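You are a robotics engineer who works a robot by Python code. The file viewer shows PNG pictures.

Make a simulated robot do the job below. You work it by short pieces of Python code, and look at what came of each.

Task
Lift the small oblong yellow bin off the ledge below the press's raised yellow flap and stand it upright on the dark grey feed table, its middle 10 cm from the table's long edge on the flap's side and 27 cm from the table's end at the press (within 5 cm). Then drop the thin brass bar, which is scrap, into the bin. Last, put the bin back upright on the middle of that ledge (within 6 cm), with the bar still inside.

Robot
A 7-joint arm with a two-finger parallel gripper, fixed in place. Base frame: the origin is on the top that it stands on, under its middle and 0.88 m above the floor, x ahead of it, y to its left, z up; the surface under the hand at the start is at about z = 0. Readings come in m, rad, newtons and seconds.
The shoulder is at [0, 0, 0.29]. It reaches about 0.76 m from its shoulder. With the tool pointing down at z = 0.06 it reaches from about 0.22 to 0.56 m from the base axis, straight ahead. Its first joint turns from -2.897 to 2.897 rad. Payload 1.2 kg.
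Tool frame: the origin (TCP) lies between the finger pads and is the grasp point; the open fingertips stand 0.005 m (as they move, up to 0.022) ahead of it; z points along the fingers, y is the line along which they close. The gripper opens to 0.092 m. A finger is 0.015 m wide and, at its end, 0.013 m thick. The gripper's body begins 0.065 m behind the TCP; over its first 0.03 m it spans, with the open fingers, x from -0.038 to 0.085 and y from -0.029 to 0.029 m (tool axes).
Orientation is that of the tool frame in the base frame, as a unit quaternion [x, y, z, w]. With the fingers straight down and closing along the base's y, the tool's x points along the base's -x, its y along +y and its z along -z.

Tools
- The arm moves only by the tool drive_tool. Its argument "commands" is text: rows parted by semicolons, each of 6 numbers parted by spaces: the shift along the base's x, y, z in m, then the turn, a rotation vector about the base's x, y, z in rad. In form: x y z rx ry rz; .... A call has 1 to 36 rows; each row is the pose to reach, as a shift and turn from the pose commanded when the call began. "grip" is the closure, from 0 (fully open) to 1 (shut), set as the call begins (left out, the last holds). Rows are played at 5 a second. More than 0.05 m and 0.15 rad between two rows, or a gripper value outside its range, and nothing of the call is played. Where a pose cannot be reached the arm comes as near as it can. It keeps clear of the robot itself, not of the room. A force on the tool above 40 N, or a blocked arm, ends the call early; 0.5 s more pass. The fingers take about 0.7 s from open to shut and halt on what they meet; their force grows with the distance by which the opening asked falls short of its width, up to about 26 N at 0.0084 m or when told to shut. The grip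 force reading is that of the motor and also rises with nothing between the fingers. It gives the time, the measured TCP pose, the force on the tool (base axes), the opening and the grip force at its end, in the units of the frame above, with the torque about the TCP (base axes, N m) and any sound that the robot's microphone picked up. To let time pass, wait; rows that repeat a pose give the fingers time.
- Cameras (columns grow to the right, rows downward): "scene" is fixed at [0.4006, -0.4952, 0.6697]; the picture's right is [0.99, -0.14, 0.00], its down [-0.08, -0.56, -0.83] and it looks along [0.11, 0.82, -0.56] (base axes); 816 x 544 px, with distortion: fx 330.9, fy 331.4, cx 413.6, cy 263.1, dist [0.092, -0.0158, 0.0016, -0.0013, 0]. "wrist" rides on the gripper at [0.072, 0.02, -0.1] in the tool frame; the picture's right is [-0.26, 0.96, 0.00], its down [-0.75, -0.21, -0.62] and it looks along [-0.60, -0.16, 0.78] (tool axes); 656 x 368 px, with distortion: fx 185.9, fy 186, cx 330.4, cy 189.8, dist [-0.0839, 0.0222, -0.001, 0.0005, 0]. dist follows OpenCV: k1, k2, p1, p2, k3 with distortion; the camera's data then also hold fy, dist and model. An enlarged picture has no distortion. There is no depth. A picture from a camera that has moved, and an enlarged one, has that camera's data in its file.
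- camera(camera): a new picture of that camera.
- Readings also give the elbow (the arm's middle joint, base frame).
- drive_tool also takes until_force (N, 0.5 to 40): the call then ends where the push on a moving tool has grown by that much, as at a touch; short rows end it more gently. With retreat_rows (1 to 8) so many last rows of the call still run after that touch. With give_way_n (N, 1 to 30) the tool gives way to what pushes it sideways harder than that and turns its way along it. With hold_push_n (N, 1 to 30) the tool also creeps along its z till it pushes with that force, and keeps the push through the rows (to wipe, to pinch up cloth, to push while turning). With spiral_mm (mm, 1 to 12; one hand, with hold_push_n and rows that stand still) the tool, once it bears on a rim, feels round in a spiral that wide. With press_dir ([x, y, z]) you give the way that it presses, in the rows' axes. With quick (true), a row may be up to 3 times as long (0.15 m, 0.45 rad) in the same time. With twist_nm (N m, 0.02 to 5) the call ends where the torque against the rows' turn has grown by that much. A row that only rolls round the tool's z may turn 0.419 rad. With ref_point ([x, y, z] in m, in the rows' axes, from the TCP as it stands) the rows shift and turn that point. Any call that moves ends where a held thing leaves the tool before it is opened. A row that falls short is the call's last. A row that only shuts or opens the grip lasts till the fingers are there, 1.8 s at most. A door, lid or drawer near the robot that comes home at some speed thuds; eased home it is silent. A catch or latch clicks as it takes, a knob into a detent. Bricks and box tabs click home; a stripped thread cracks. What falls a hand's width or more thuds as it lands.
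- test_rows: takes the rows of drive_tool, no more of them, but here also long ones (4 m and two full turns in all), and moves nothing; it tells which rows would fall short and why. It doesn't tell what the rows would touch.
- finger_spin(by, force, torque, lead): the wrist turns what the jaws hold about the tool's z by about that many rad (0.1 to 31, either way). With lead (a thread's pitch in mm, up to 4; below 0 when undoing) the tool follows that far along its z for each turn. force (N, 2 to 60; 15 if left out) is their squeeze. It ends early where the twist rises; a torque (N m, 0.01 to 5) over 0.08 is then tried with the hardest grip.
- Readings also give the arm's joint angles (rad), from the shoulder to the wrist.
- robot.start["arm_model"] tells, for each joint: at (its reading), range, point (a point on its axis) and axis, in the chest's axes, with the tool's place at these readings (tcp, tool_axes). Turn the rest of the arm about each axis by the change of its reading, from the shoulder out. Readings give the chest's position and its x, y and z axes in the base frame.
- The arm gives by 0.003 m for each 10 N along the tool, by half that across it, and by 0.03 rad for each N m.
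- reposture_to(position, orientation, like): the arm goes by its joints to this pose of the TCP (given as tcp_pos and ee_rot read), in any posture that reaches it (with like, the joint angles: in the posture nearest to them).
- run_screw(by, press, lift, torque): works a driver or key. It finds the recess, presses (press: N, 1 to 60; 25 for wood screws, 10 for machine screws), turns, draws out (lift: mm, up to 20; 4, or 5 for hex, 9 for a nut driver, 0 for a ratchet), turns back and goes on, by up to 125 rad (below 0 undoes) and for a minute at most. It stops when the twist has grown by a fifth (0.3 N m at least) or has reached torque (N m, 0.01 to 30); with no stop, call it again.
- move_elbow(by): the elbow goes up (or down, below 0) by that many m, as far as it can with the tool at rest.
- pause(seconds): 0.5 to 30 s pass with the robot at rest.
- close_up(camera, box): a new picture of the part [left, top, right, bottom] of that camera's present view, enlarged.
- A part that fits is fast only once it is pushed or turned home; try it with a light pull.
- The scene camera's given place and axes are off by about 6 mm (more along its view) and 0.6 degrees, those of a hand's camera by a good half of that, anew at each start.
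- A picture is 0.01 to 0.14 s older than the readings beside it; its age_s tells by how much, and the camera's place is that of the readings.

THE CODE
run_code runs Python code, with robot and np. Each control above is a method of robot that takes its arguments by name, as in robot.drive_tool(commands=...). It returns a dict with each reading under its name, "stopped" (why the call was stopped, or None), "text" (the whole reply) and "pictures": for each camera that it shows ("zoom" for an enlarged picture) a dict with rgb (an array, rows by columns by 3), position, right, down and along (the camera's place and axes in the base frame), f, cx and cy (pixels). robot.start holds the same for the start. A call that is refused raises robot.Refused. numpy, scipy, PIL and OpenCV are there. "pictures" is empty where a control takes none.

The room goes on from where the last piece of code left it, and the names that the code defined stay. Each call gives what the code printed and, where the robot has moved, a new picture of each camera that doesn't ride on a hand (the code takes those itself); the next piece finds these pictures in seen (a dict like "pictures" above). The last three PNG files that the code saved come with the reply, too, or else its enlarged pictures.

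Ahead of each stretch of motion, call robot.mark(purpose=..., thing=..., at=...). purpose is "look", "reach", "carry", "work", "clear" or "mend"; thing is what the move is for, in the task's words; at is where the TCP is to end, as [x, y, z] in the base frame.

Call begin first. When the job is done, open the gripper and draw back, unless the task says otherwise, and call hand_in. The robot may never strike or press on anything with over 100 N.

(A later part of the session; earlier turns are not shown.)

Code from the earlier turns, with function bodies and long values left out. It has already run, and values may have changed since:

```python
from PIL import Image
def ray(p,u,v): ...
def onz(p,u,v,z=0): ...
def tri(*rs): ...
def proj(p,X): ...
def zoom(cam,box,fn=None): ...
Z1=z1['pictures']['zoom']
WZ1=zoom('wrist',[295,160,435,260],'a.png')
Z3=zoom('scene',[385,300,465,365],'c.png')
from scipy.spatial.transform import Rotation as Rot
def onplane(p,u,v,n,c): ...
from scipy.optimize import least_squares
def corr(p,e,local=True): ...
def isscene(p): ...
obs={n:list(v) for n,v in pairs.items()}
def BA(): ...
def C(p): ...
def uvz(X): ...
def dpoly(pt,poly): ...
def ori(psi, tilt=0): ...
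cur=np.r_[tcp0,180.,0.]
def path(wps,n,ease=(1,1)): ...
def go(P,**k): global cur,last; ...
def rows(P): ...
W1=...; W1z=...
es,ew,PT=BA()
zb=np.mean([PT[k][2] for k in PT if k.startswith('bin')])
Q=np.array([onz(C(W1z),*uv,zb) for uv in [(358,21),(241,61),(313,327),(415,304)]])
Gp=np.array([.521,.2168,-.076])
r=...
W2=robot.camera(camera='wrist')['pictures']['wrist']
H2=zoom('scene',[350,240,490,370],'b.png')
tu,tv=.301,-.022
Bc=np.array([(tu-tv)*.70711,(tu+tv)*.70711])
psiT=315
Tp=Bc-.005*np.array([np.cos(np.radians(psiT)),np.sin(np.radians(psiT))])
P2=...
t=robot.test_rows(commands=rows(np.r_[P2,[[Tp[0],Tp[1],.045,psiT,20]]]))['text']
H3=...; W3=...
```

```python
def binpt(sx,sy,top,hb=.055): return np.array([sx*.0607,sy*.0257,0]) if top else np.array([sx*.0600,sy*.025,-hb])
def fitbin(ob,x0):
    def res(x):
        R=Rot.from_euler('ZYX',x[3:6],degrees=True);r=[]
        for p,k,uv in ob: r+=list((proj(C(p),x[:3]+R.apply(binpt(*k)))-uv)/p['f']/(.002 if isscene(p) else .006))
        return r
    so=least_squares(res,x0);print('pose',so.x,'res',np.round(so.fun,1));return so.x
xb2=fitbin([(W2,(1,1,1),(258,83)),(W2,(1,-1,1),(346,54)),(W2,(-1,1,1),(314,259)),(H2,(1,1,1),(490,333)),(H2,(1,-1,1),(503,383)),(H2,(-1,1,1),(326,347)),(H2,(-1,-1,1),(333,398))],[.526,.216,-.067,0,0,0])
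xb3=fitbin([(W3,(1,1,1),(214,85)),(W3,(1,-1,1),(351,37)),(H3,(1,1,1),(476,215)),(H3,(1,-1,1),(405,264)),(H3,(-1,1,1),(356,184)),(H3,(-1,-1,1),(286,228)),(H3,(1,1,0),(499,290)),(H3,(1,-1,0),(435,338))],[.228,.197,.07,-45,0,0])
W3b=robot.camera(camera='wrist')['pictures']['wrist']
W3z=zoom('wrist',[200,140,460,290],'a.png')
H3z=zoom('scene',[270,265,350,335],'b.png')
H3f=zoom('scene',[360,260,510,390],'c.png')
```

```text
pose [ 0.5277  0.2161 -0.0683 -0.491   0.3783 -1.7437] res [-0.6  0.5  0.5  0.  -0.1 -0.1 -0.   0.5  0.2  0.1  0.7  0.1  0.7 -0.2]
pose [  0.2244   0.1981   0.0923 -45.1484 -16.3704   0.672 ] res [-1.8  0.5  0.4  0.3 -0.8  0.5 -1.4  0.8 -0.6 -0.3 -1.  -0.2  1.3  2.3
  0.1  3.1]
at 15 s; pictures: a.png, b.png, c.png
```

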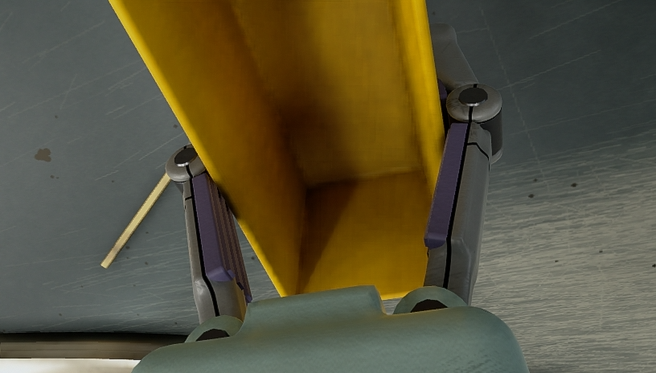

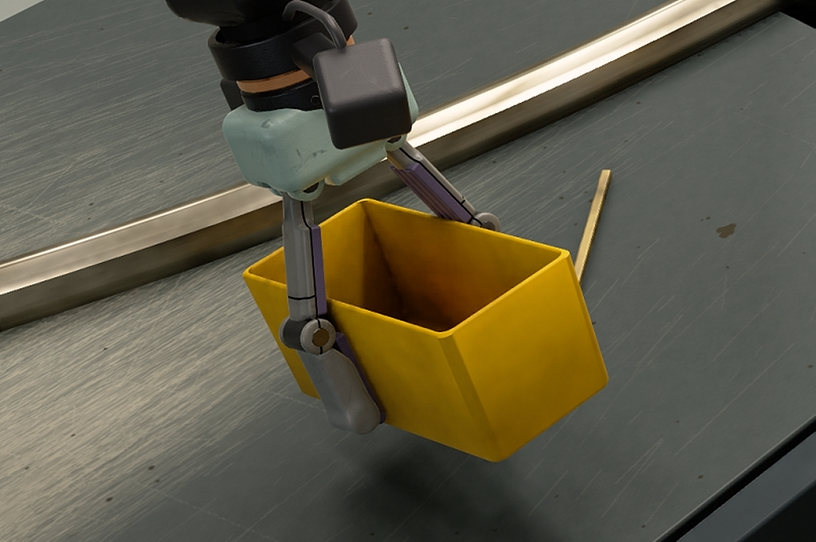

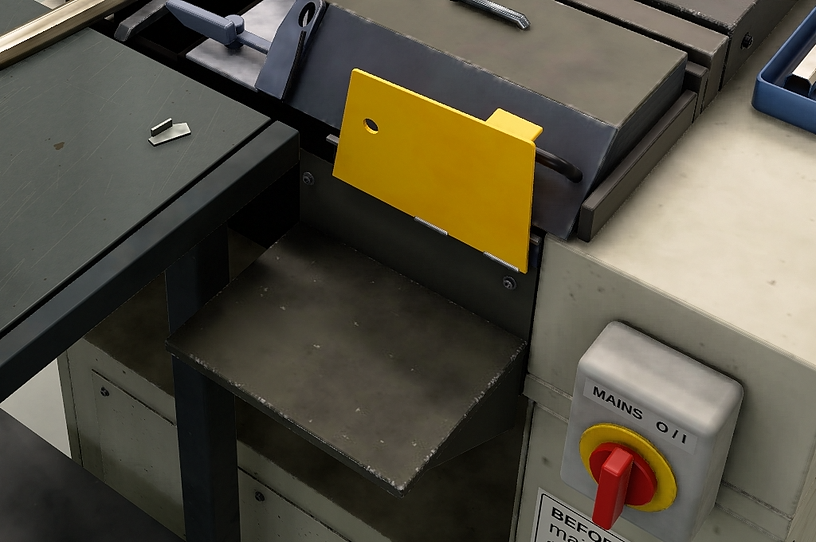

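```python
print('change',np.abs(W3b['rgb'].astype(float)-W3['rgb']).mean())
ob=[(W3,(1,1,1),(214,85)),(W3,(1,-1,1),(351,37)),(W3z,(-1,1,1),(287,307)),(H3z,(1,1,1),(568,251)),(H3z,(1,-1,1),(446,337)),(H3z,(-1,1,1),(364,199)),(H3z,(-1,-1,1),(244,272))]
del ob[2]
xb3=fitbin(ob,xb3)
Rb=Rot.from_euler('ZYX',xb3[3:],degrees=True)
for uv in [(608,381),(497,462)]:
    n=Rb.apply([1,0,0]);X=onplane(C(H3z),*uv,n,n@xb3[:3]+.0607);print(Rb.inv().apply(X-xb3[:3]))
xb3b=fitbin(ob+[(H3z,(1,1,0),(608,381)),(H3z,(1,-1,0),(497,462))],xb3)
for x in (xb3,xb3b):
    Rb=Rot.from_euler('ZYX',x[3:],degrees=True);print('tcp in bin',Rb.inv().apply(np.array(last['tcp_pos'])-x[:3]))
for k,a,b in [('++',(214,85),(568,251)),('+-',(351,37),(446,337))]: print(k,tri(ray(C(W3),*a),ray(C(H3z),*b)))
print('bar',onz(C(W3z),104,266,.004),'stain',onz(C(W3z),43,155,0))
```

```text
change 2.5102868725698126
pose [  0.2249   0.1981   0.0916 -45.2907 -16.4849  -0.9491] res [-0.6 -0.2 -0.2  0.3 -0.2  1.3 -1.1  0.4 -0.2  0.3 -0.8  0.1]
[ 0.0607  0.0247 -0.0478]
[ 0.0607 -0.0227 -0.0491]
pose [  0.2245   0.1982   0.0924 -45.2226 -16.316    0.3936] res [-1.8  0.4  0.4  0.3 -0.6  0.7 -1.2  0.4 -0.7 -0.4 -1.  -0.   1.2  2.3
  0.2  3.1]
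tcp in bin [-0.0098  0.001  -0.0294]
tcp in bin [-0.0096  0.0005 -0.0304]
++ (array([0.2841, 0.1751, 0.1098]), [0.001107909316251936, 0.0011079093162519303])
+- (array([0.2484, 0.139 , 0.1094]), [0.0009108623929494622, 0.000910862392949419])
bar [0.2725 0.3526 0.004 ] stain [ 0.3218  0.3131 -0.    ]
at 15 s; pictures: none, as the robot has not moved
```

```python
Tp=Bc-.008*np.array([np.cos(np.radians(psiT)),np.sin(np.radians(psiT))])
robot.mark(purpose='carry',thing='small oblong yellow bin',at=[float(Tp[0]),float(Tp[1]),.024])
r=go(path([[Tp[0],Tp[1],.033,psiT,3.6]],6))
if r['stopped'] is None and np.linalg.norm(r['contact_force'])<3:
    r=go(path([[Tp[0],Tp[1],.020,psiT,3.6]],6,ease=(0,0)),until_force=2.5)
W4=robot.camera(camera='wrist')['pictures']['wrist'];Image.fromarray(W4['rgb']).save('a.png')
H4=zoom('scene',[270,275,350,345],'b.png')
```

```text
rows 6 max step 0.0053 m 0.056 rad
clock: 17.1
tcp_pos: [0.2216, 0.203, 0.0308]
ee_rot: [0.924, -0.381, 0.031, 0.011]
contact_force: [-0.4, -1.0, -1.1]
ft_torque: [0.0, 0.0, -0.03]
finger_gap: 0.0515
gripper_force: 24.2
joint angles: [-1.115, 0.778, -0.428, 2.206, -0.236, 0.197, -1.511]
elbow: [0.1073, 0.1954, 0.4752]
joints allow a turn about the tool's z of: [4.538, -1.396]
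chest position: [0.0002, 0.0004, 0.2898]
chest axes: [[1.0, 0.0, 0.0], [0.0, 1.0, 0.0], [0.0, 0.0, 1.0]]
err [-0.0011  0.0001 -0.0022] [ 0.0003 -0.0044  0.0033]
rows 6 max step 0.0022 m 0.000 rad
clock: 19.0
tcp_pos: [0.223, 0.2021, 0.0232]
ee_rot: [0.924, -0.381, 0.03, 0.011]
contact_force: [0.2, 0.4, 0.6]
ft_torque: [0.01, 0.05, -0.03]
finger_gap: 0.0515
gripper_force: 24.4
joint angles: [-1.105, 0.813, -0.417, 2.196, -0.239, 0.173, -1.508]
elbow: [0.1149, 0.1978, 0.4683]
joints allow a turn about the tool's z of: [4.538, -1.571]
chest position: [0.0002, 0.0004, 0.2898]
chest axes: [[1.0, 0.0, 0.0], [0.0, 1.0, 0.0], [0.0, 0.0, 1.0]]
stopped in row 6: the force on the tool changed by as much as was asked; the commanded pose now lies on the row's line, as far along as the tool got
err [ 0.0003 -0.0008  0.0032] [ 0.0011 -0.0025  0.0033]
at 19 s; pictures: scene, a.png, b.png
```

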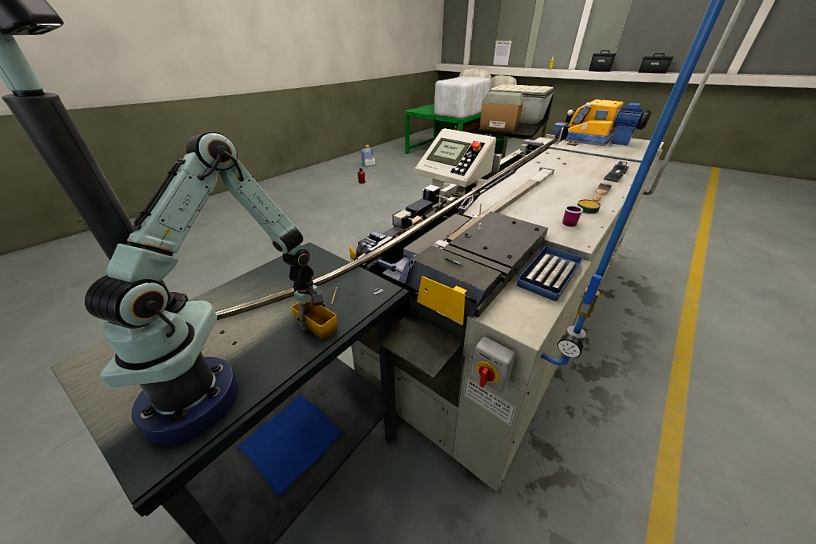

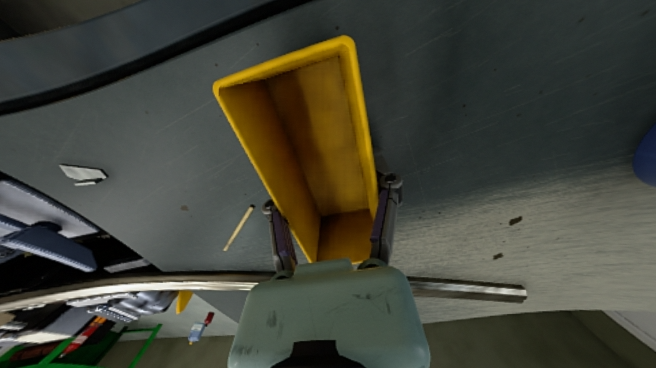

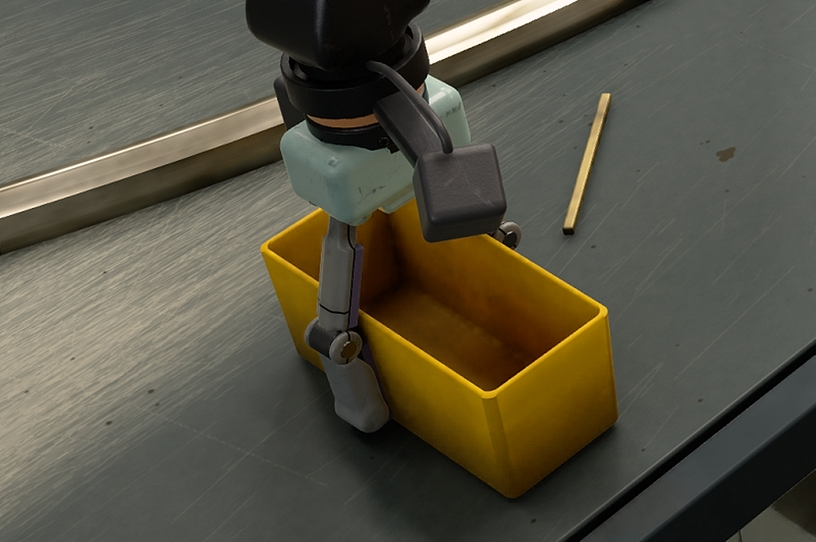

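```python
cur[2]=.023
robot.mark(purpose='clear',thing='small oblong yellow bin',at=[float(Tp[0]),float(Tp[1])+.004,.092])
r=go([cur],grip=.15)
r=go(path([[Tp[0],Tp[1],.065,psiT,3.6],[Tp[0]+.002,Tp[1]+.004,.092,psiT-2,3]],6,ease=(1,.5)))
W5=robot.camera(camera='wrist')['pictures']['wrist']
robot.mark(purpose='reach',thing='thin brass bar',at=[.269,.3125,.023])
r=go(path([[.243,.25,.099,292,1.5],[.264,.30,.082,270,.3],[.269,.3125,.052,263.7,0]],11,ease=(.7,1)),grip=.70)
W6=robot.camera(camera='wrist')['pictures']['wrist'];Image.fromarray(W6['rgb']).save('a.png')
W6z=zoom('wrist',[230,90,450,220],'b.png')
H6=zoom('scene',[280,255,390,345],'c.png')
```

```text
rows 1 max step 0.0000 m 0.000 rad
clock: 19.7
tcp_pos: [0.223, 0.2021, 0.0231]
ee_rot: [0.924, -0.381, 0.03, 0.011]
contact_force: [-0.3, -0.3, -0.6]
mean force: [-0.02, 0.23, 0.11]
ft_torque: [0.01, -0.05, -0.04]
finger_gap: 0.0785
gripper_force: 0.0
joint angles: [-1.105, 0.813, -0.417, 2.196, -0.239, 0.173, -1.508]
elbow: [0.1149, 0.1978, 0.4683]
joints allow a turn about the tool's z of: [4.538, -1.571]
chest position: [0.0002, 0.0004, 0.2898]
chest axes: [[1.0, 0.0, 0.0], [0.0, 1.0, 0.0], [0.0, 0.0, 1.0]]
err [ 0.0003 -0.0008  0.0001] [ 0.0011 -0.0025  0.0033]
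rows 6 max step 0.0131 m 0.021 rad
clock: 21.4
tcp_pos: [0.2226, 0.2053, 0.0927]
ee_rot: [0.917, -0.397, 0.022, 0.008]
contact_force: [0.5, -0.7, 0.8]
ft_torque: [-0.01, -0.01, 0.03]
finger_gap: 0.0785
gripper_force: 0.1
joint angles: [-1.133, 0.567, -0.456, 2.22, -0.206, 0.393, -1.501]
elbow: [0.0866, 0.1555, 0.5197]
joints allow a turn about the tool's z of: [4.538, -1.396]
chest position: [0.0002, 0.0004, 0.2898]
chest axes: [[1.0, 0.0, 0.0], [0.0, 1.0, 0.0], [0.0, 0.0, 1.0]]
err [-0.0021 -0.0016  0.0007] [0.006  0.0018 0.0032]
rows 11 max step 0.0185 m 0.098 rad
clock: 23.9
tcp_pos: [0.2678, 0.3113, 0.0516]
ee_rot: [-0.668, 0.744, -0.001, -0.001]
contact_force: [-0.8, -0.2, -0.4]
ft_torque: [0.01, 0.05, 0.01]
finger_gap: 0.0273
gripper_force: 0.1
joint angles: [-0.993, 0.867, -0.215, 1.703, -0.194, 0.574, -0.503]
elbow: [0.1363, 0.1985, 0.4556]
joints allow a turn about the tool's z of: [4.014, -2.793]
chest position: [0.0002, 0.0004, 0.2898]
chest axes: [[1.0, 0.0, 0.0], [0.0, 1.0, 0.0], [0.0, 0.0, 1.0]]
err [-0.0012 -0.0012 -0.0004] [-0.0028  0.0002  0.0024]
at 24 s; pictures: scene, a.png, b.png, c.png
```

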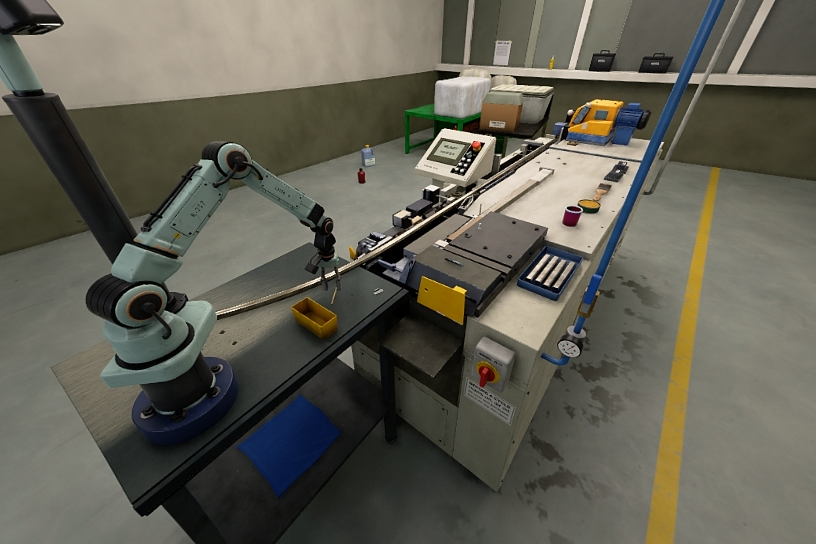

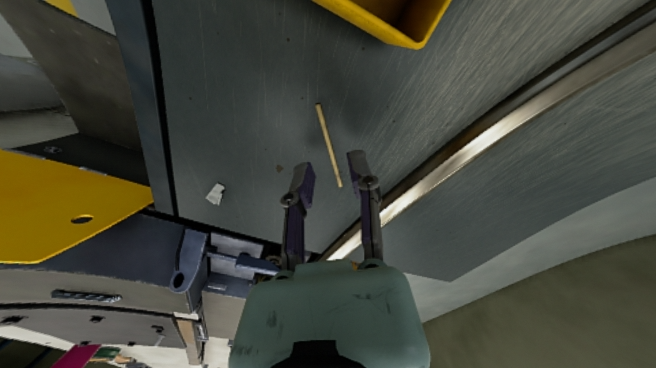

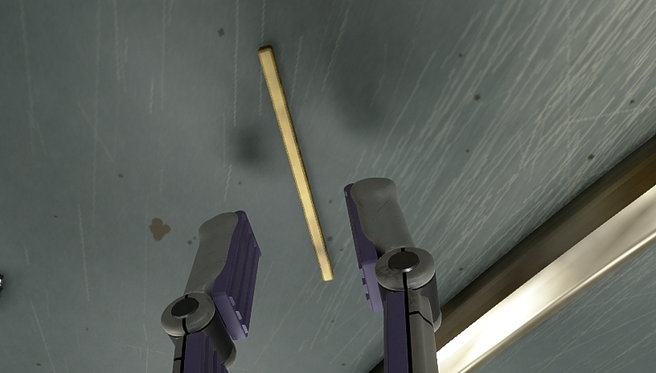

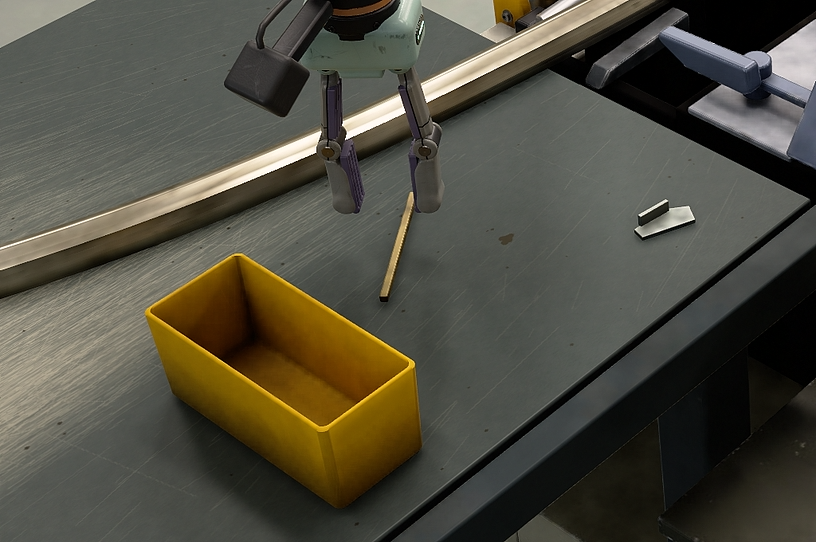

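```python
xb6=fitbin([(H6,(1,1,1),(414,363)),(H6,(1,-1,1),(324,430)),(H6,(-1,1,1),(238,254)),(H6,(-1,-1,1),(145,312)),(W6,(-1,1,1),(420,48))],[.228,.197,.053,-45,0,0])
print('bin uv',uvz(xb6[:3]),'from end',.571-uvz(xb6[:3])[0],'from edge',uvz(xb6[:3])[1]+.110,uvz(xb6[:3])[1]+.134)
a=onz(C(W6z),265,51,.004);b=onz(C(W6z),329,280,.004);print(a,b,(a+b)/2,np.degrees(np.arctan2(*(b-a)[1::-1])))
print(tri(ray(C(W6z),265,51),ray(C(H6),384,296)))
print('width',np.linalg.norm(onz(C(W6z),258,53,.004)-onz(C(W6z),272,50,.004)))
print('tipL',tri(ray(C(W6z),244,211),ray(C(H6),416,212)),'tipR',tri(ray(C(W6z),344,187),ray(C(H6),357,213)))
tc=np.array(last['tcp_pos']);Rc=Rot.from_quat(last['ee_rot']);n=Rc.apply([1,0,0])
for uv in [(244,211),(344,187)]: print(Rc.inv().apply(onplane(C(W6z),*uv,n,n@tc+.0072)-tc))
```

```text
pose [  0.2292   0.1975   0.0499 -44.3621   0.2706  -0.1869] res [ 0.2 -0.  -0.1  0.  -0.3 -0.1 -0.1  0.  -0.1  0. ]
bin uv [ 0.3018 -0.0224  0.0499] from end 0.2692317606244731 from edge 0.0875621268257912 0.11156212682579122
[0.2631 0.2745 0.004 ] [0.2732 0.3549 0.004 ] [0.2681 0.3147 0.004 ] 82.8500023921536
(array([0.2639, 0.2751, 0.0019]), [0.0005118849545911185, 0.0005118849545910114])
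width 0.0038832868096663493
tipL (array([0.2814, 0.3045, 0.0296]), [0.0003122805733572224, 0.000312280573357243]) tipR (array([0.2531, 0.3067, 0.0307]), [0.0003288224940688986, 0.0003288224940688976])
[ 0.0072 -0.0131  0.0187]
[0.0072 0.014  0.0185]
at 24 s; pictures: none, as the robot has not moved
```

```python
bx,by=.2686,.3145
robot.mark(purpose='reach',thing='thin brass bar',at=[bx,by,.022])
P=np.array([[bx,by,z,263,0] for z in (.045,.038,.032,.028,.0255,.024,.0228,.0218)])
r=go(P,until_force=2.5)
W7z=zoom('wrist',[230,90,450,220],'a.png')
H7=zoom('scene',[300,268,370,318],'b.png')
```

```text
rows 8 max step 0.0073 m 0.012 rad
clock: 26.0
tcp_pos: [0.269, 0.3133, 0.0218]
ee_rot: [-0.665, 0.747, 0.0, 0.0]
contact_force: [0.6, 0.5, 0.5]
ft_torque: [0.01, 0.0, 0.03]
finger_gap: 0.0273
gripper_force: 0.0
joint angles: [-0.984, 0.951, -0.201, 1.676, -0.187, 0.518, -0.492]
elbow: [0.1428, 0.2087, 0.4336]
joints allow a turn about the tool's z of: [4.189, -2.793]
chest position: [0.0002, 0.0004, 0.2898]
chest axes: [[1.0, 0.0, 0.0], [0.0, 1.0, 0.0], [0.0, 0.0, 1.0]]
err [ 0.0004 -0.0012  0.    ] [-0.     -0.      0.0062]
at 26 s; pictures: scene, a.png, b.png
```

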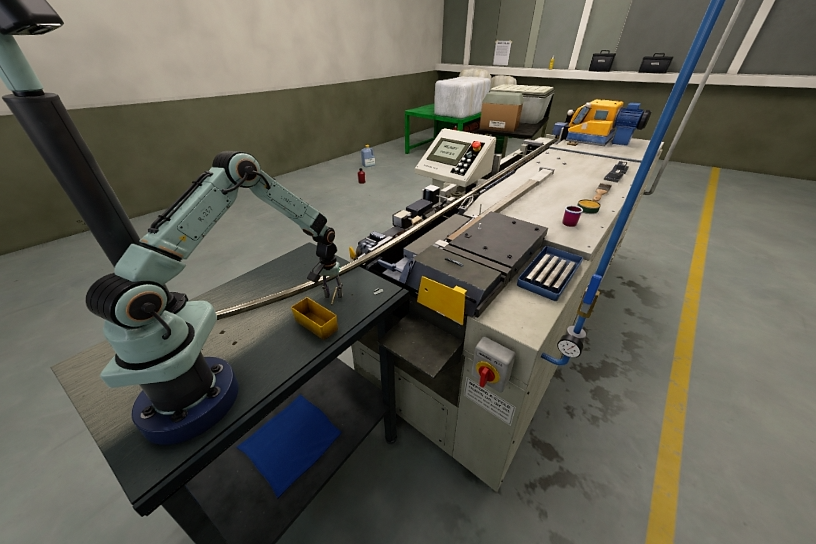

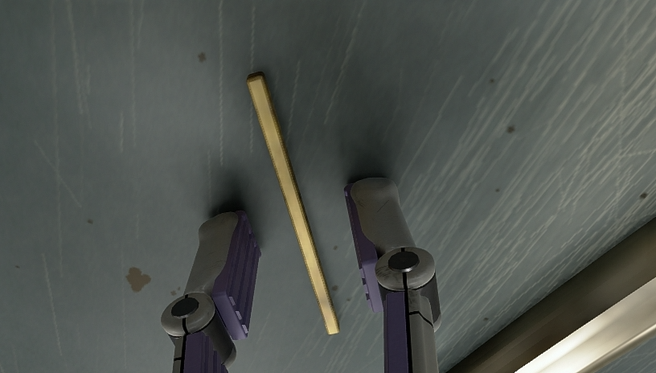

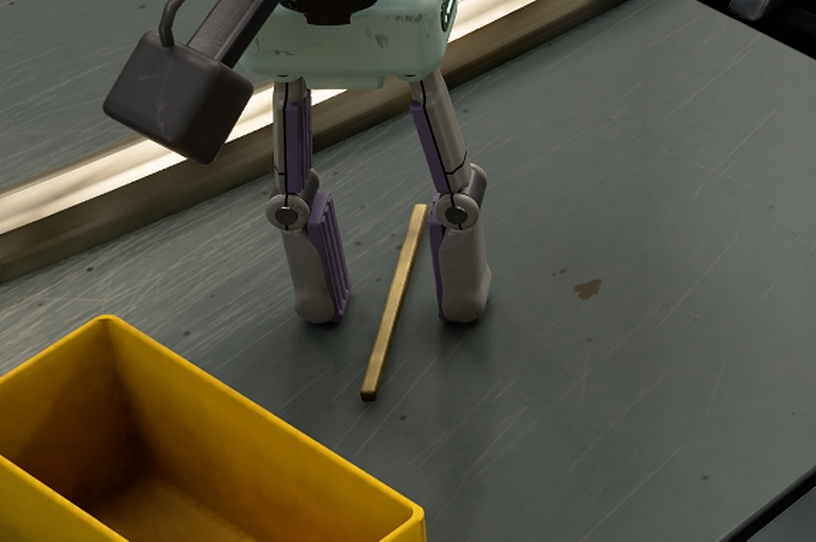

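```python
r=go([cur],grip=1.0)
W8z=zoom('wrist',[230,90,450,220],'a.png')
H8=zoom('scene',[300,268,370,318],'b.png')
```

```text
rows 1 max step 0.0000 m 0.000 rad
clock: 26.7
tcp_pos: [0.2689, 0.3135, 0.022]
ee_rot: [-0.665, 0.747, 0.001, 0.0]
contact_force: [0.2, -0.1, 0.8]
mean force: [-0.14, -0.36, 0.37]
ft_torque: [-0.01, 0.02, -0.02]
finger_gap: 0.0045
gripper_force: 23.7
joint angles: [-0.984, 0.951, -0.201, 1.676, -0.187, 0.518, -0.492]
elbow: [0.1465, 0.2087, 0.4358]
joints allow a turn about the tool's z of: [4.189, -2.793]
chest position: [0.0002, 0.0004, 0.2898]
chest axes: [[1.0, 0.0, 0.0], [0.0, 1.0, 0.0], [0.0, 0.0, 1.0]]
err [ 0.0003 -0.001   0.0002] [0.0015 0.0013 0.0062]
at 27 s; pictures: scene, a.png, b.png
```

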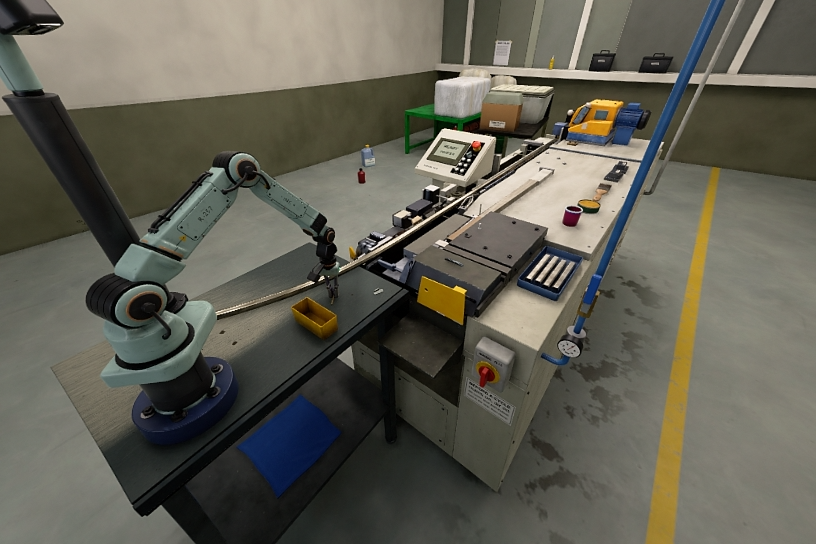

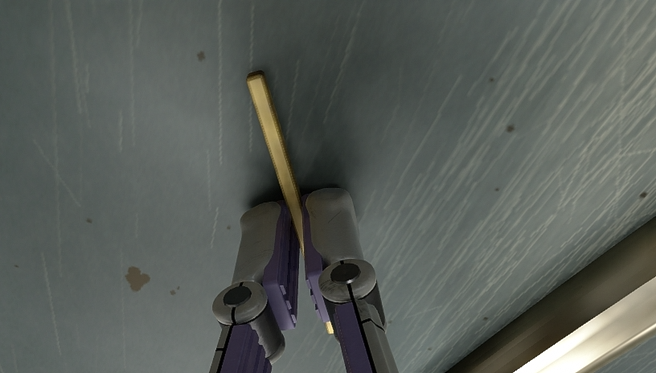

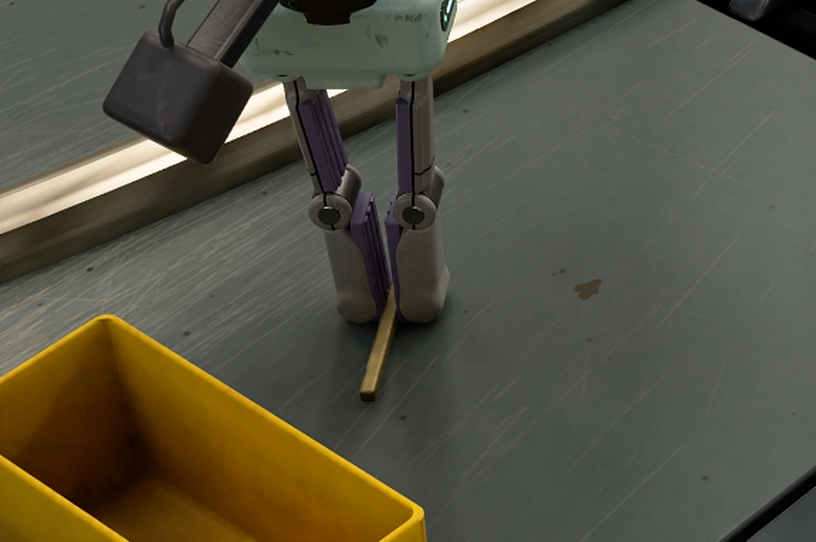

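```python
bc=xb6[:2].copy();psiB=360+xb6[3]
robot.mark(purpose='carry',thing='thin brass bar',at=[float(bc[0]),float(bc[1]),.045])
r=go(path([[bx,by-.001,.045,263,0],[.263,.298,.088,270,0],[.245,.243,.105,298,0],[bc[0]+.002,bc[1]+.006,.096,psiB-2,0],[bc[0],bc[1],.082,psiB,0]],15))
W9=robot.camera(camera='wrist')['pictures']['wrist']
W9z=zoom('wrist',[180,70,490,270],'a.png')
H9=zoom('scene',[270,270,360,345],'b.png')
```

```text
rows 15 max step 0.0222 m 0.096 rad
clock: 30.3
tcp_pos: [0.2301, 0.1969, 0.0803]
ee_rot: [0.926, -0.378, 0.0, -0.001]
contact_force: [-0.2, 0.0, 0.0]
ft_torque: [-0.01, -0.03, 0.01]
finger_gap: 0.0045
gripper_force: 23.9
joint angles: [-1.058, 0.607, -0.463, 2.222, -0.276, 0.349, -1.6]
elbow: [0.1031, 0.1544, 0.5137]
joints allow a turn about the tool's z of: [4.538, -1.396]
chest position: [0.0002, 0.0004, 0.2898]
chest axes: [[1.0, 0.0, 0.0], [0.0, 1.0, 0.0], [0.0, 0.0, 1.0]]
err [ 0.0009 -0.0006 -0.0017] [ 0.0019 -0.0008 -0.0009]
at 30 s; pictures: scene, a.png, b.png
```

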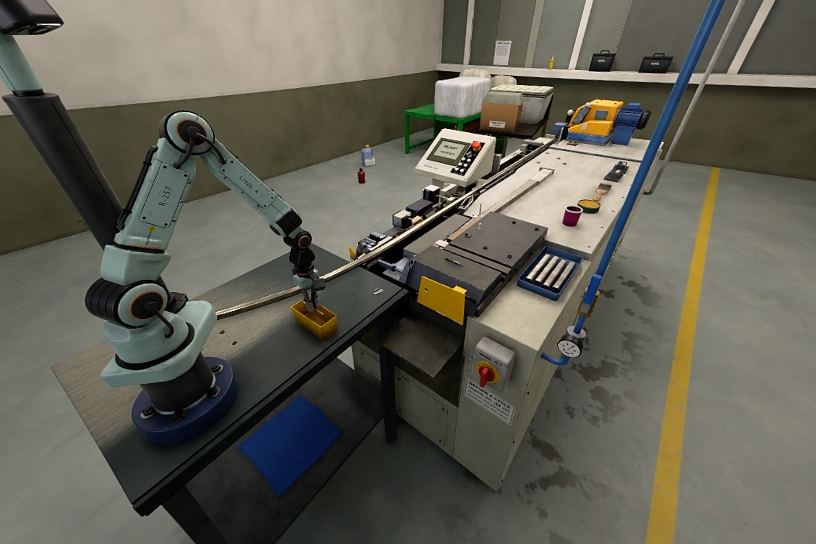

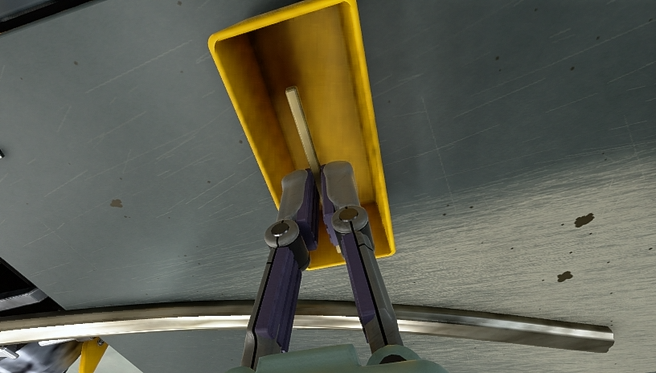

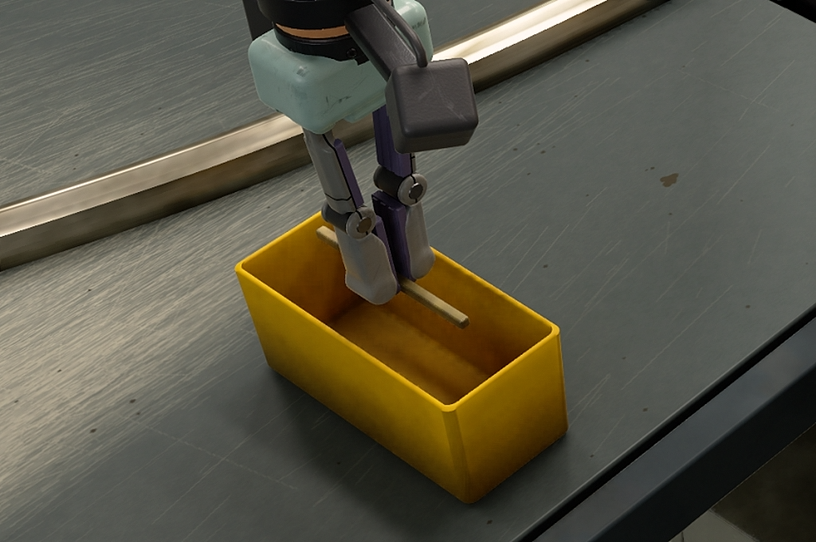

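```python
xb9=fitbin([(H9,(1,1,1),(559,329)),(H9,(1,-1,1),(448,410)),(H9,(-1,-1,1),(236,267)),(W9z,(1,1,1),(209,38)),(W9z,(-1,-1,1),(394,253))],xb6)
r=go(path([[bc[0],bc[1],.048,psiB,0]],5))
if r['stopped'] is None and np.linalg.norm(r['contact_force'])<3:
    robot.mark(purpose='clear',thing='thin brass bar',at=[float(bc[0]),float(bc[1]),.085])
    r=go([cur],grip=.86)
W10z=zoom('wrist',[180,40,490,270],'a.png')
H10=zoom('scene',[270,270,360,345],'b.png')
```

```text
pose [  0.2295   0.1945   0.0514 -45.2229  -0.5973  -1.1988] res [-0.4  0.7 -0.6  0.1 -0.3  0.5 -0.6  0.1 -0.1  0.3]
rows 5 max step 0.0079 m 0.000 rad
clock: 31.7
tcp_pos: [0.2296, 0.1961, 0.0482]
ee_rot: [0.925, -0.379, 0.0, -0.001]
contact_force: [0.4, -0.3, -0.6]
ft_torque: [0.01, 0.02, 0.02]
finger_gap: 0.0045
gripper_force: 24.0
joint angles: [-1.03, 0.721, -0.433, 2.204, -0.291, 0.251, -1.595]
elbow: [0.1214, 0.173, 0.4904]
joints allow a turn about the tool's z of: [4.538, -1.396]
chest position: [0.0002, 0.0004, 0.2898]
chest axes: [[1.0, 0.0, 0.0], [0.0, 1.0, 0.0], [0.0, 0.0, 1.0]]
err [ 0.0004 -0.0014  0.0002] [ 0.0019 -0.0008 -0.0035]
rows 1 max step 0.0000 m 0.000 rad
clock: 32.5
tcp_pos: [0.2308, 0.197, 0.048]
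ee_rot: [0.925, -0.379, 0.0, -0.001]
contact_force: [-0.7, 0.1, -0.4]
mean force: [0.0, 0.08, -0.3]
ft_torque: [-0.02, 0.0, -0.03]
finger_gap: 0.0128
gripper_force: 0.2
joint angles: [-1.031, 0.721, -0.433, 2.208, -0.29, 0.248, -1.593]
elbow: [0.1214, 0.173, 0.4904]
joints allow a turn about the tool's z of: [4.538, -1.396]
chest position: [0.0002, 0.0004, 0.2898]
chest axes: [[1.0, 0.0, 0.0], [0.0, 1.0, 0.0], [0.0, 0.0, 1.0]]
err [ 0.0016 -0.0005  0.    ] [ 0.0019 -0.0008 -0.0035]
at 33 s; pictures: scene, a.png, b.png
```

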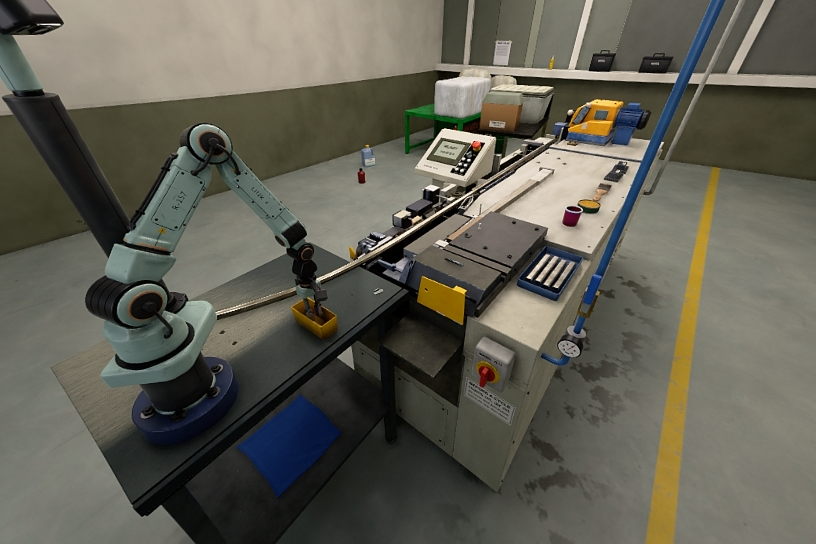

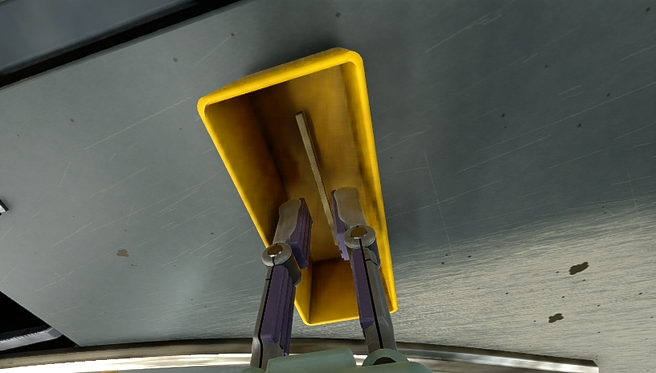

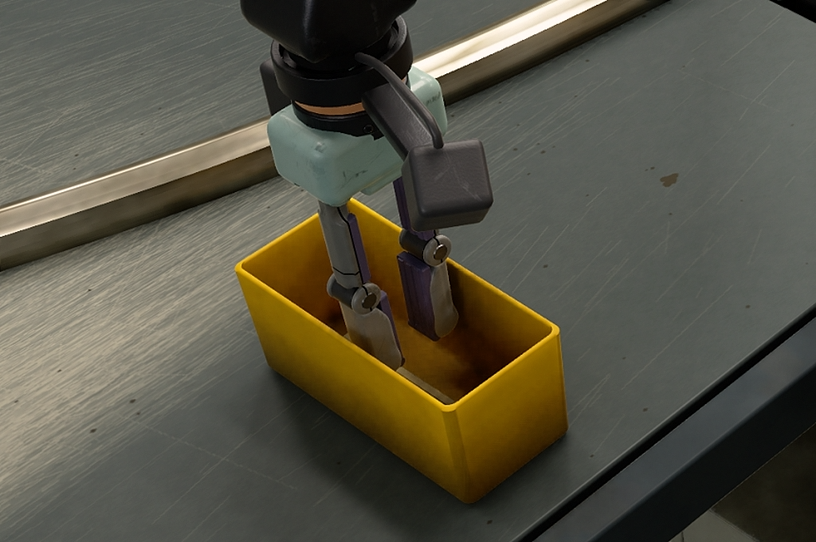

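```python
xb10=fitbin([(H10,(1,1,1),(559,329)),(H10,(1,-1,1),(448,410)),(H10,(-1,-1,1),(236,267)),(W10z,(1,1,1),(198,104)),(W10z,(1,-1,1),(359,53)),(W10z,(-1,-1,1),(396,310)),(W10z,(-1,1,1),(306,325))],xb6)
print('bar end',onz(C(W10z),299,114,.006))
for tl in (3.6,8,12):
  for x in (.49,.50,.51,.52):
    T=np.array([[.24,.2,.1,320,tl],[.42,.18,.11,350,tl],[x-.02,.185,.05,360,tl],[x-.01,.19,-.05,360,tl],[x,.205,-.10,360,tl]])
    import io,contextlib
    with contextlib.redirect_stdout(io.StringIO()): c=rows(T)
    print(tl,x,robot.test_rows(commands=c)['text'][:200])
```

```text
pose [  0.229    0.1959   0.0517 -45.1089   0.1011   0.8911] res [-0.6 -0.1 -0.6  0.1 -0.4 -0.  -0.2 -0.5 -0.3  0.3 -0.1 -0.1  0.3  0. ]
bar end [0.258  0.1695 0.006 ]
3.6 0.49 every row is in reach
3.6 0.5 every row is in reach
3.6 0.51 would fall short: row 5 (row 5: the arm is stretched; short by 0.013 m and 0.0 rad; no clear posture reaches the last pose from here; it does with the tool turned by [0.367, -0.367, 0.017] rad about t
3.6 0.52 would fall short: row 5 (row 5: the arm is stretched; short by 0.026 m and 0.0 rad; no clear posture reaches the last pose from here; it does with the tool turned by [0.367, -0.367, 0.017] rad about t
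8 0.49 every row is in reach
8 0.5 every row is in reach
8 0.51 every row is in reach
8 0.52 would fall short: row 5 (row 5: the arm is stretched; short by 0.005 m and 0.0 rad; no clear posture reaches the last pose from here; it does with the tool turned by [0.367, -0.367, 0.052] rad about t
12 0.49 every row is in reach
12 0.5 every row is in reach
12 0.51 every row is in reach
12 0.52 every row is in reach
at 33 s; pictures: scene
```

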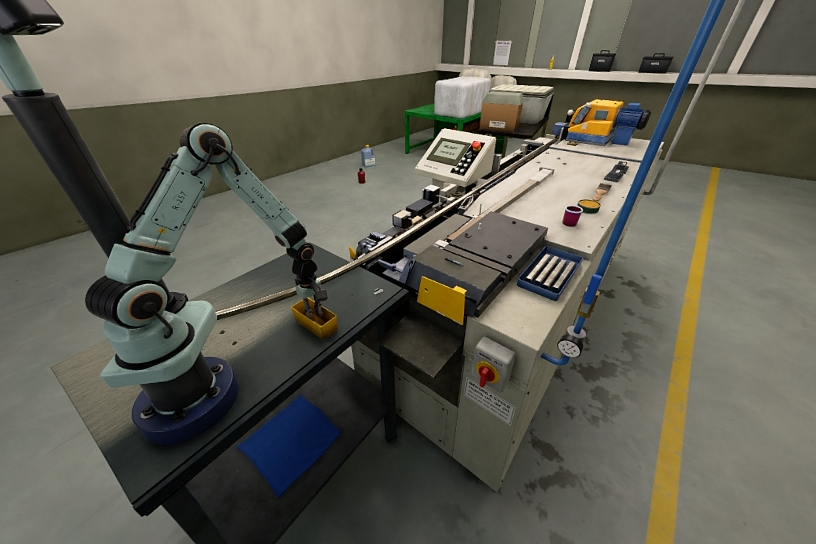

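```python
bc=xb10[:2].copy();psiB=315.;e=np.array([np.cos(np.radians(psiB)),np.sin(np.radians(psiB))])
g=bc-.014*e+[0,.0005];gu=g-.0106*e
robot.mark(purpose='clear',thing='thin brass bar',at=[float(bc[0]-.008*e[0]),float(bc[1]-.008*e[1]),.082])
r=go(path([np.r_[bc-.008*e+[0,.001],.082,psiB,3]],4,ease=(1,.5)))
robot.mark(purpose='reach',thing='small oblong yellow bin',at=[float(g[0]),float(g[1]),.030])
a=cur.copy();b=np.r_[gu,.080,psiB,12];c=np.r_[g,.030,psiB,12]
P=[a+(b-a)*t+[0,0,h,0,0] for t,h in[(.25,.004),(.5,.006),(.78,.005),(1,0)]]
r=go(P,grip=.15)
if r['finger_gap']>.072:
    r=go(path([c],6,ease=(1,1.6)))
W11z=zoom('wrist',[180,20,490,270],'a.png')
H11=zoom('scene',[270,270,360,345],'b.png')
```

```text
rows 4 max step 0.0092 m 0.014 rad
clock: 33.8
tcp_pos: [0.2244, 0.2016, 0.0819]
ee_rot: [0.924, -0.381, 0.022, 0.009]
contact_force: [-0.4, 0.0, 0.0]
ft_torque: [0.0, -0.01, 0.04]
finger_gap: 0.0128
gripper_force: 0.0
joint angles: [-1.133, 0.604, -0.475, 2.231, -0.229, 0.347, -1.546]
elbow: [0.0899, 0.1653, 0.5139]
joints allow a turn about the tool's z of: [4.538, -1.396]
chest position: [0.0002, 0.0004, 0.2898]
chest axes: [[1.0, 0.0, 0.0], [0.0, 1.0, 0.0], [0.0, 0.0, 1.0]]
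err [ 0.0011 -0.0009 -0.0001] [0.0035 0.0033 0.0032]
rows 4 max step 0.0065 m 0.044 rad
clock: 35.0
tcp_pos: [0.2102, 0.2125, 0.0798]
ee_rot: [0.919, -0.38, 0.096, 0.039]
contact_force: [0.7, 0.1, 0.1]
ft_torque: [0.0, 0.0, -0.02]
finger_gap: 0.0776
gripper_force: 0.0
joint angles: [-1.299, 0.621, -0.442, 2.224, -0.047, 0.37, -1.414]
elbow: [0.0636, 0.1814, 0.5098]
joints allow a turn about the tool's z of: [4.363, -1.396]
chest position: [0.0002, 0.0004, 0.2898]
chest axes: [[1.0, 0.0, 0.0], [0.0, 1.0, 0.0], [0.0, 0.0, 1.0]]
err [-0.0014 -0.0013 -0.0002] [0.0022 0.0004 0.0014]
rows 6 max step 0.0106 m 0.000 rad
clock: 36.6
tcp_pos: [0.2176, 0.2066, 0.0308]
ee_rot: [0.919, -0.38, 0.096, 0.039]
contact_force: [0.8, 0.3, 0.1]
ft_torque: [0.0, -0.02, -0.04]
finger_gap: 0.0776
gripper_force: 0.1
joint angles: [-1.232, 0.803, -0.405, 2.194, -0.082, 0.216, -1.403]
elbow: [0.0894, 0.2083, 0.4724]
joints allow a turn about the tool's z of: [4.363, -1.571]
chest position: [0.0002, 0.0004, 0.2898]
chest axes: [[1.0, 0.0, 0.0], [0.0, 1.0, 0.0], [0.0, 0.0, 1.0]]
err [-0.0015  0.0003  0.0008] [0.0022 0.0004 0.0014]
at 37 s; pictures: scene, a.png, b.png
```

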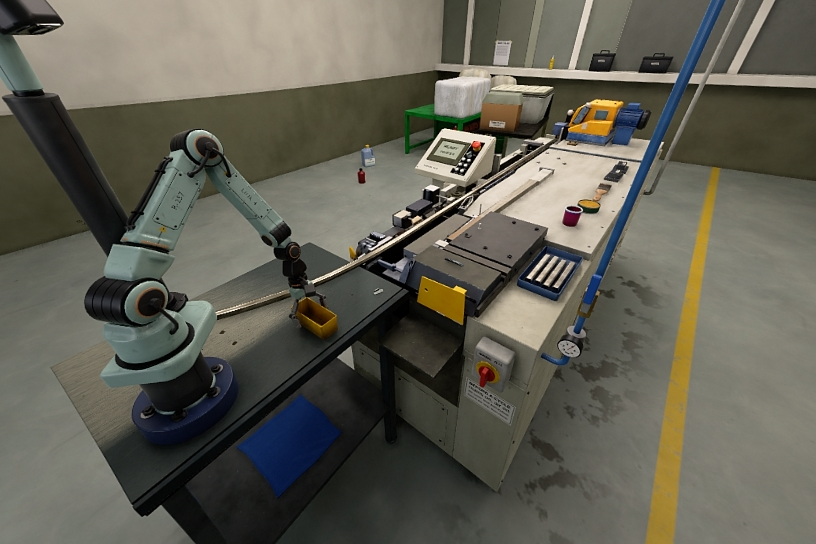

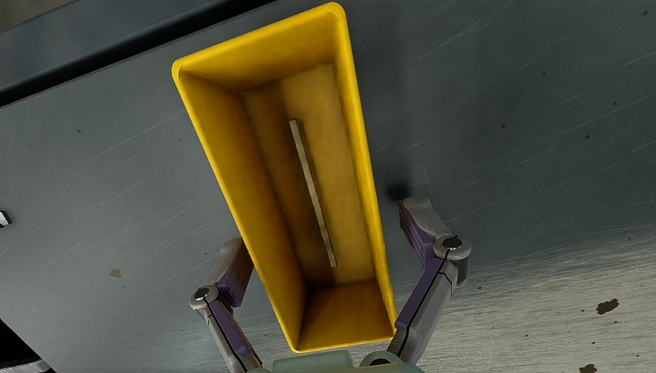

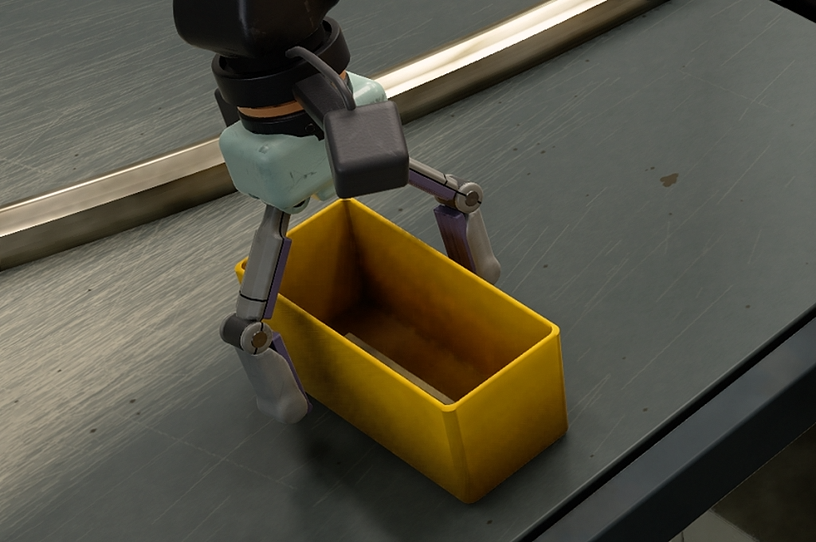

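```python
r=go([cur],grip=.495)
W12=robot.camera(camera='wrist')['pictures']['wrist'];Image.fromarray(W12['rgb']).save('a.png')
H12=zoom('scene',[270,270,360,345],'b.png')
```

```text
rows 1 max step 0.0000 m 0.000 rad
clock: 37.7
tcp_pos: [0.2177, 0.2066, 0.0311]
ee_rot: [0.919, -0.38, 0.096, 0.039]
contact_force: [0.0, -0.2, 0.2]
mean force: [0.33, 0.08, 0.64]
ft_torque: [0.0, 0.0, -0.05]
finger_gap: 0.0519
gripper_force: 13.0
joint angles: [-1.232, 0.801, -0.405, 2.192, -0.082, 0.22, -1.403]
elbow: [0.0894, 0.2083, 0.4724]
joints allow a turn about the tool's z of: [4.363, -1.571]
chest position: [0.0002, 0.0004, 0.2898]
chest axes: [[1.0, 0.0, 0.0], [0.0, 1.0, 0.0], [0.0, 0.0, 1.0]]
err [-0.0014  0.0003  0.0011] [0.0022 0.0004 0.0014]
at 38 s; pictures: scene, a.png, b.png
```

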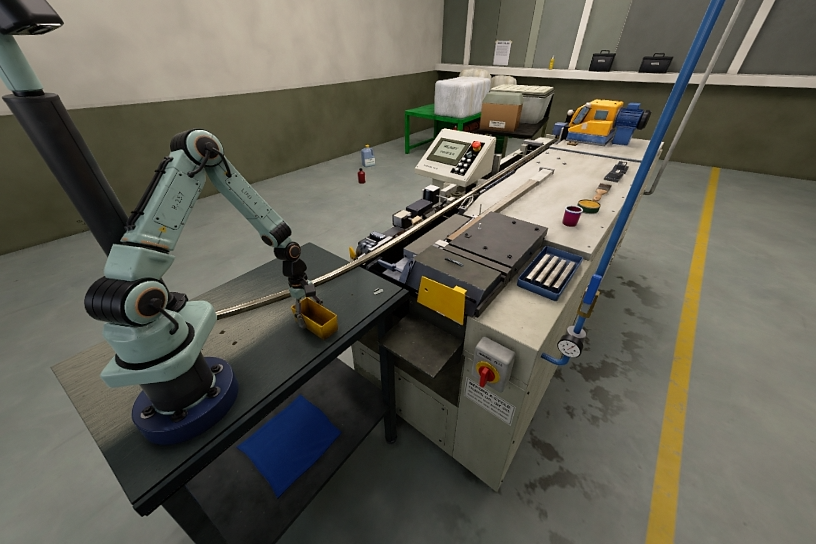

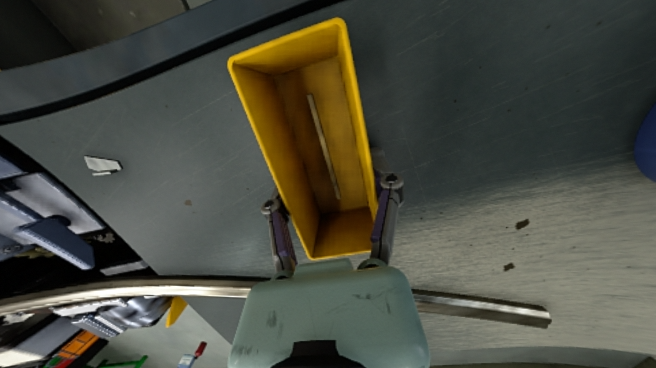

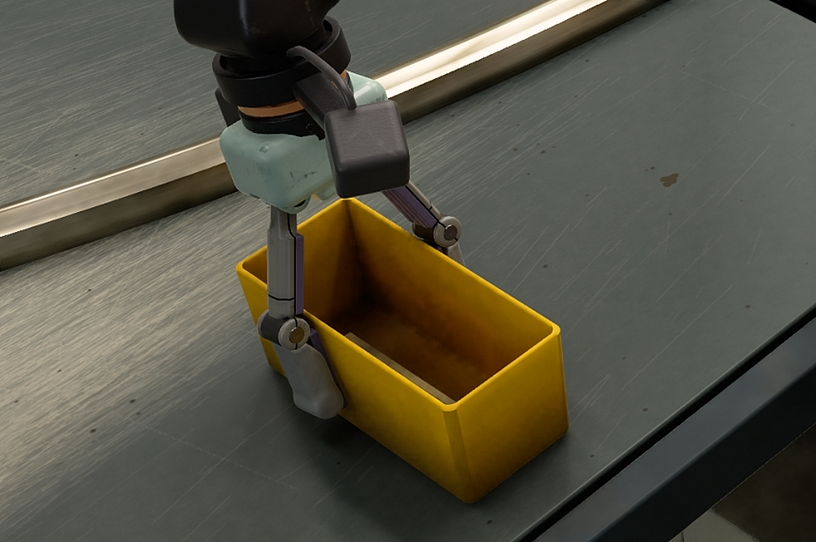

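```python
robot.mark(purpose='carry',thing='small oblong yellow bin',at=[.503,.206,-.091])
P=path([[cur[0]+.002,cur[1],.055,315.5,12],[.27,.2,.09,323,12],[.41,.186,.098,349,12],[.475,.186,.078,359,12],[.486,.187,.04,360,12]],20,ease=(1.2,1))
r=go(P)
W13=robot.camera(camera='wrist')['pictures']['wrist'];Image.fromarray(W13['rgb']).save('a.png')
H13=zoom('scene',[350,255,490,375],'b.png')
```

```text
rows 20 max step 0.0237 m 0.064 rad
clock: 42.2
tcp_pos: [0.4848, 0.1875, 0.0393]
ee_rot: [0.995, -0.001, 0.104, 0.001]
contact_force: [-0.1, 0.1, -1.1]
ft_torque: [-0.02, 0.01, 0.0]
finger_gap: 0.0519
gripper_force: 12.4
joint angles: [-0.651, 1.15, -0.55, 1.244, -0.478, 0.548, -2.381]
elbow: [0.2303, 0.1527, 0.384]
joints allow a turn about the tool's z of: [6.283, -1.222]
chest position: [0.0002, 0.0004, 0.2898]
chest axes: [[1.0, 0.0, 0.0], [0.0, 1.0, 0.0], [0.0, 0.0, 1.0]]
err [-0.0012  0.0005 -0.0007] [-0.0018  0.0012 -0.0022]
at 42 s; pictures: scene, a.png, b.png
```

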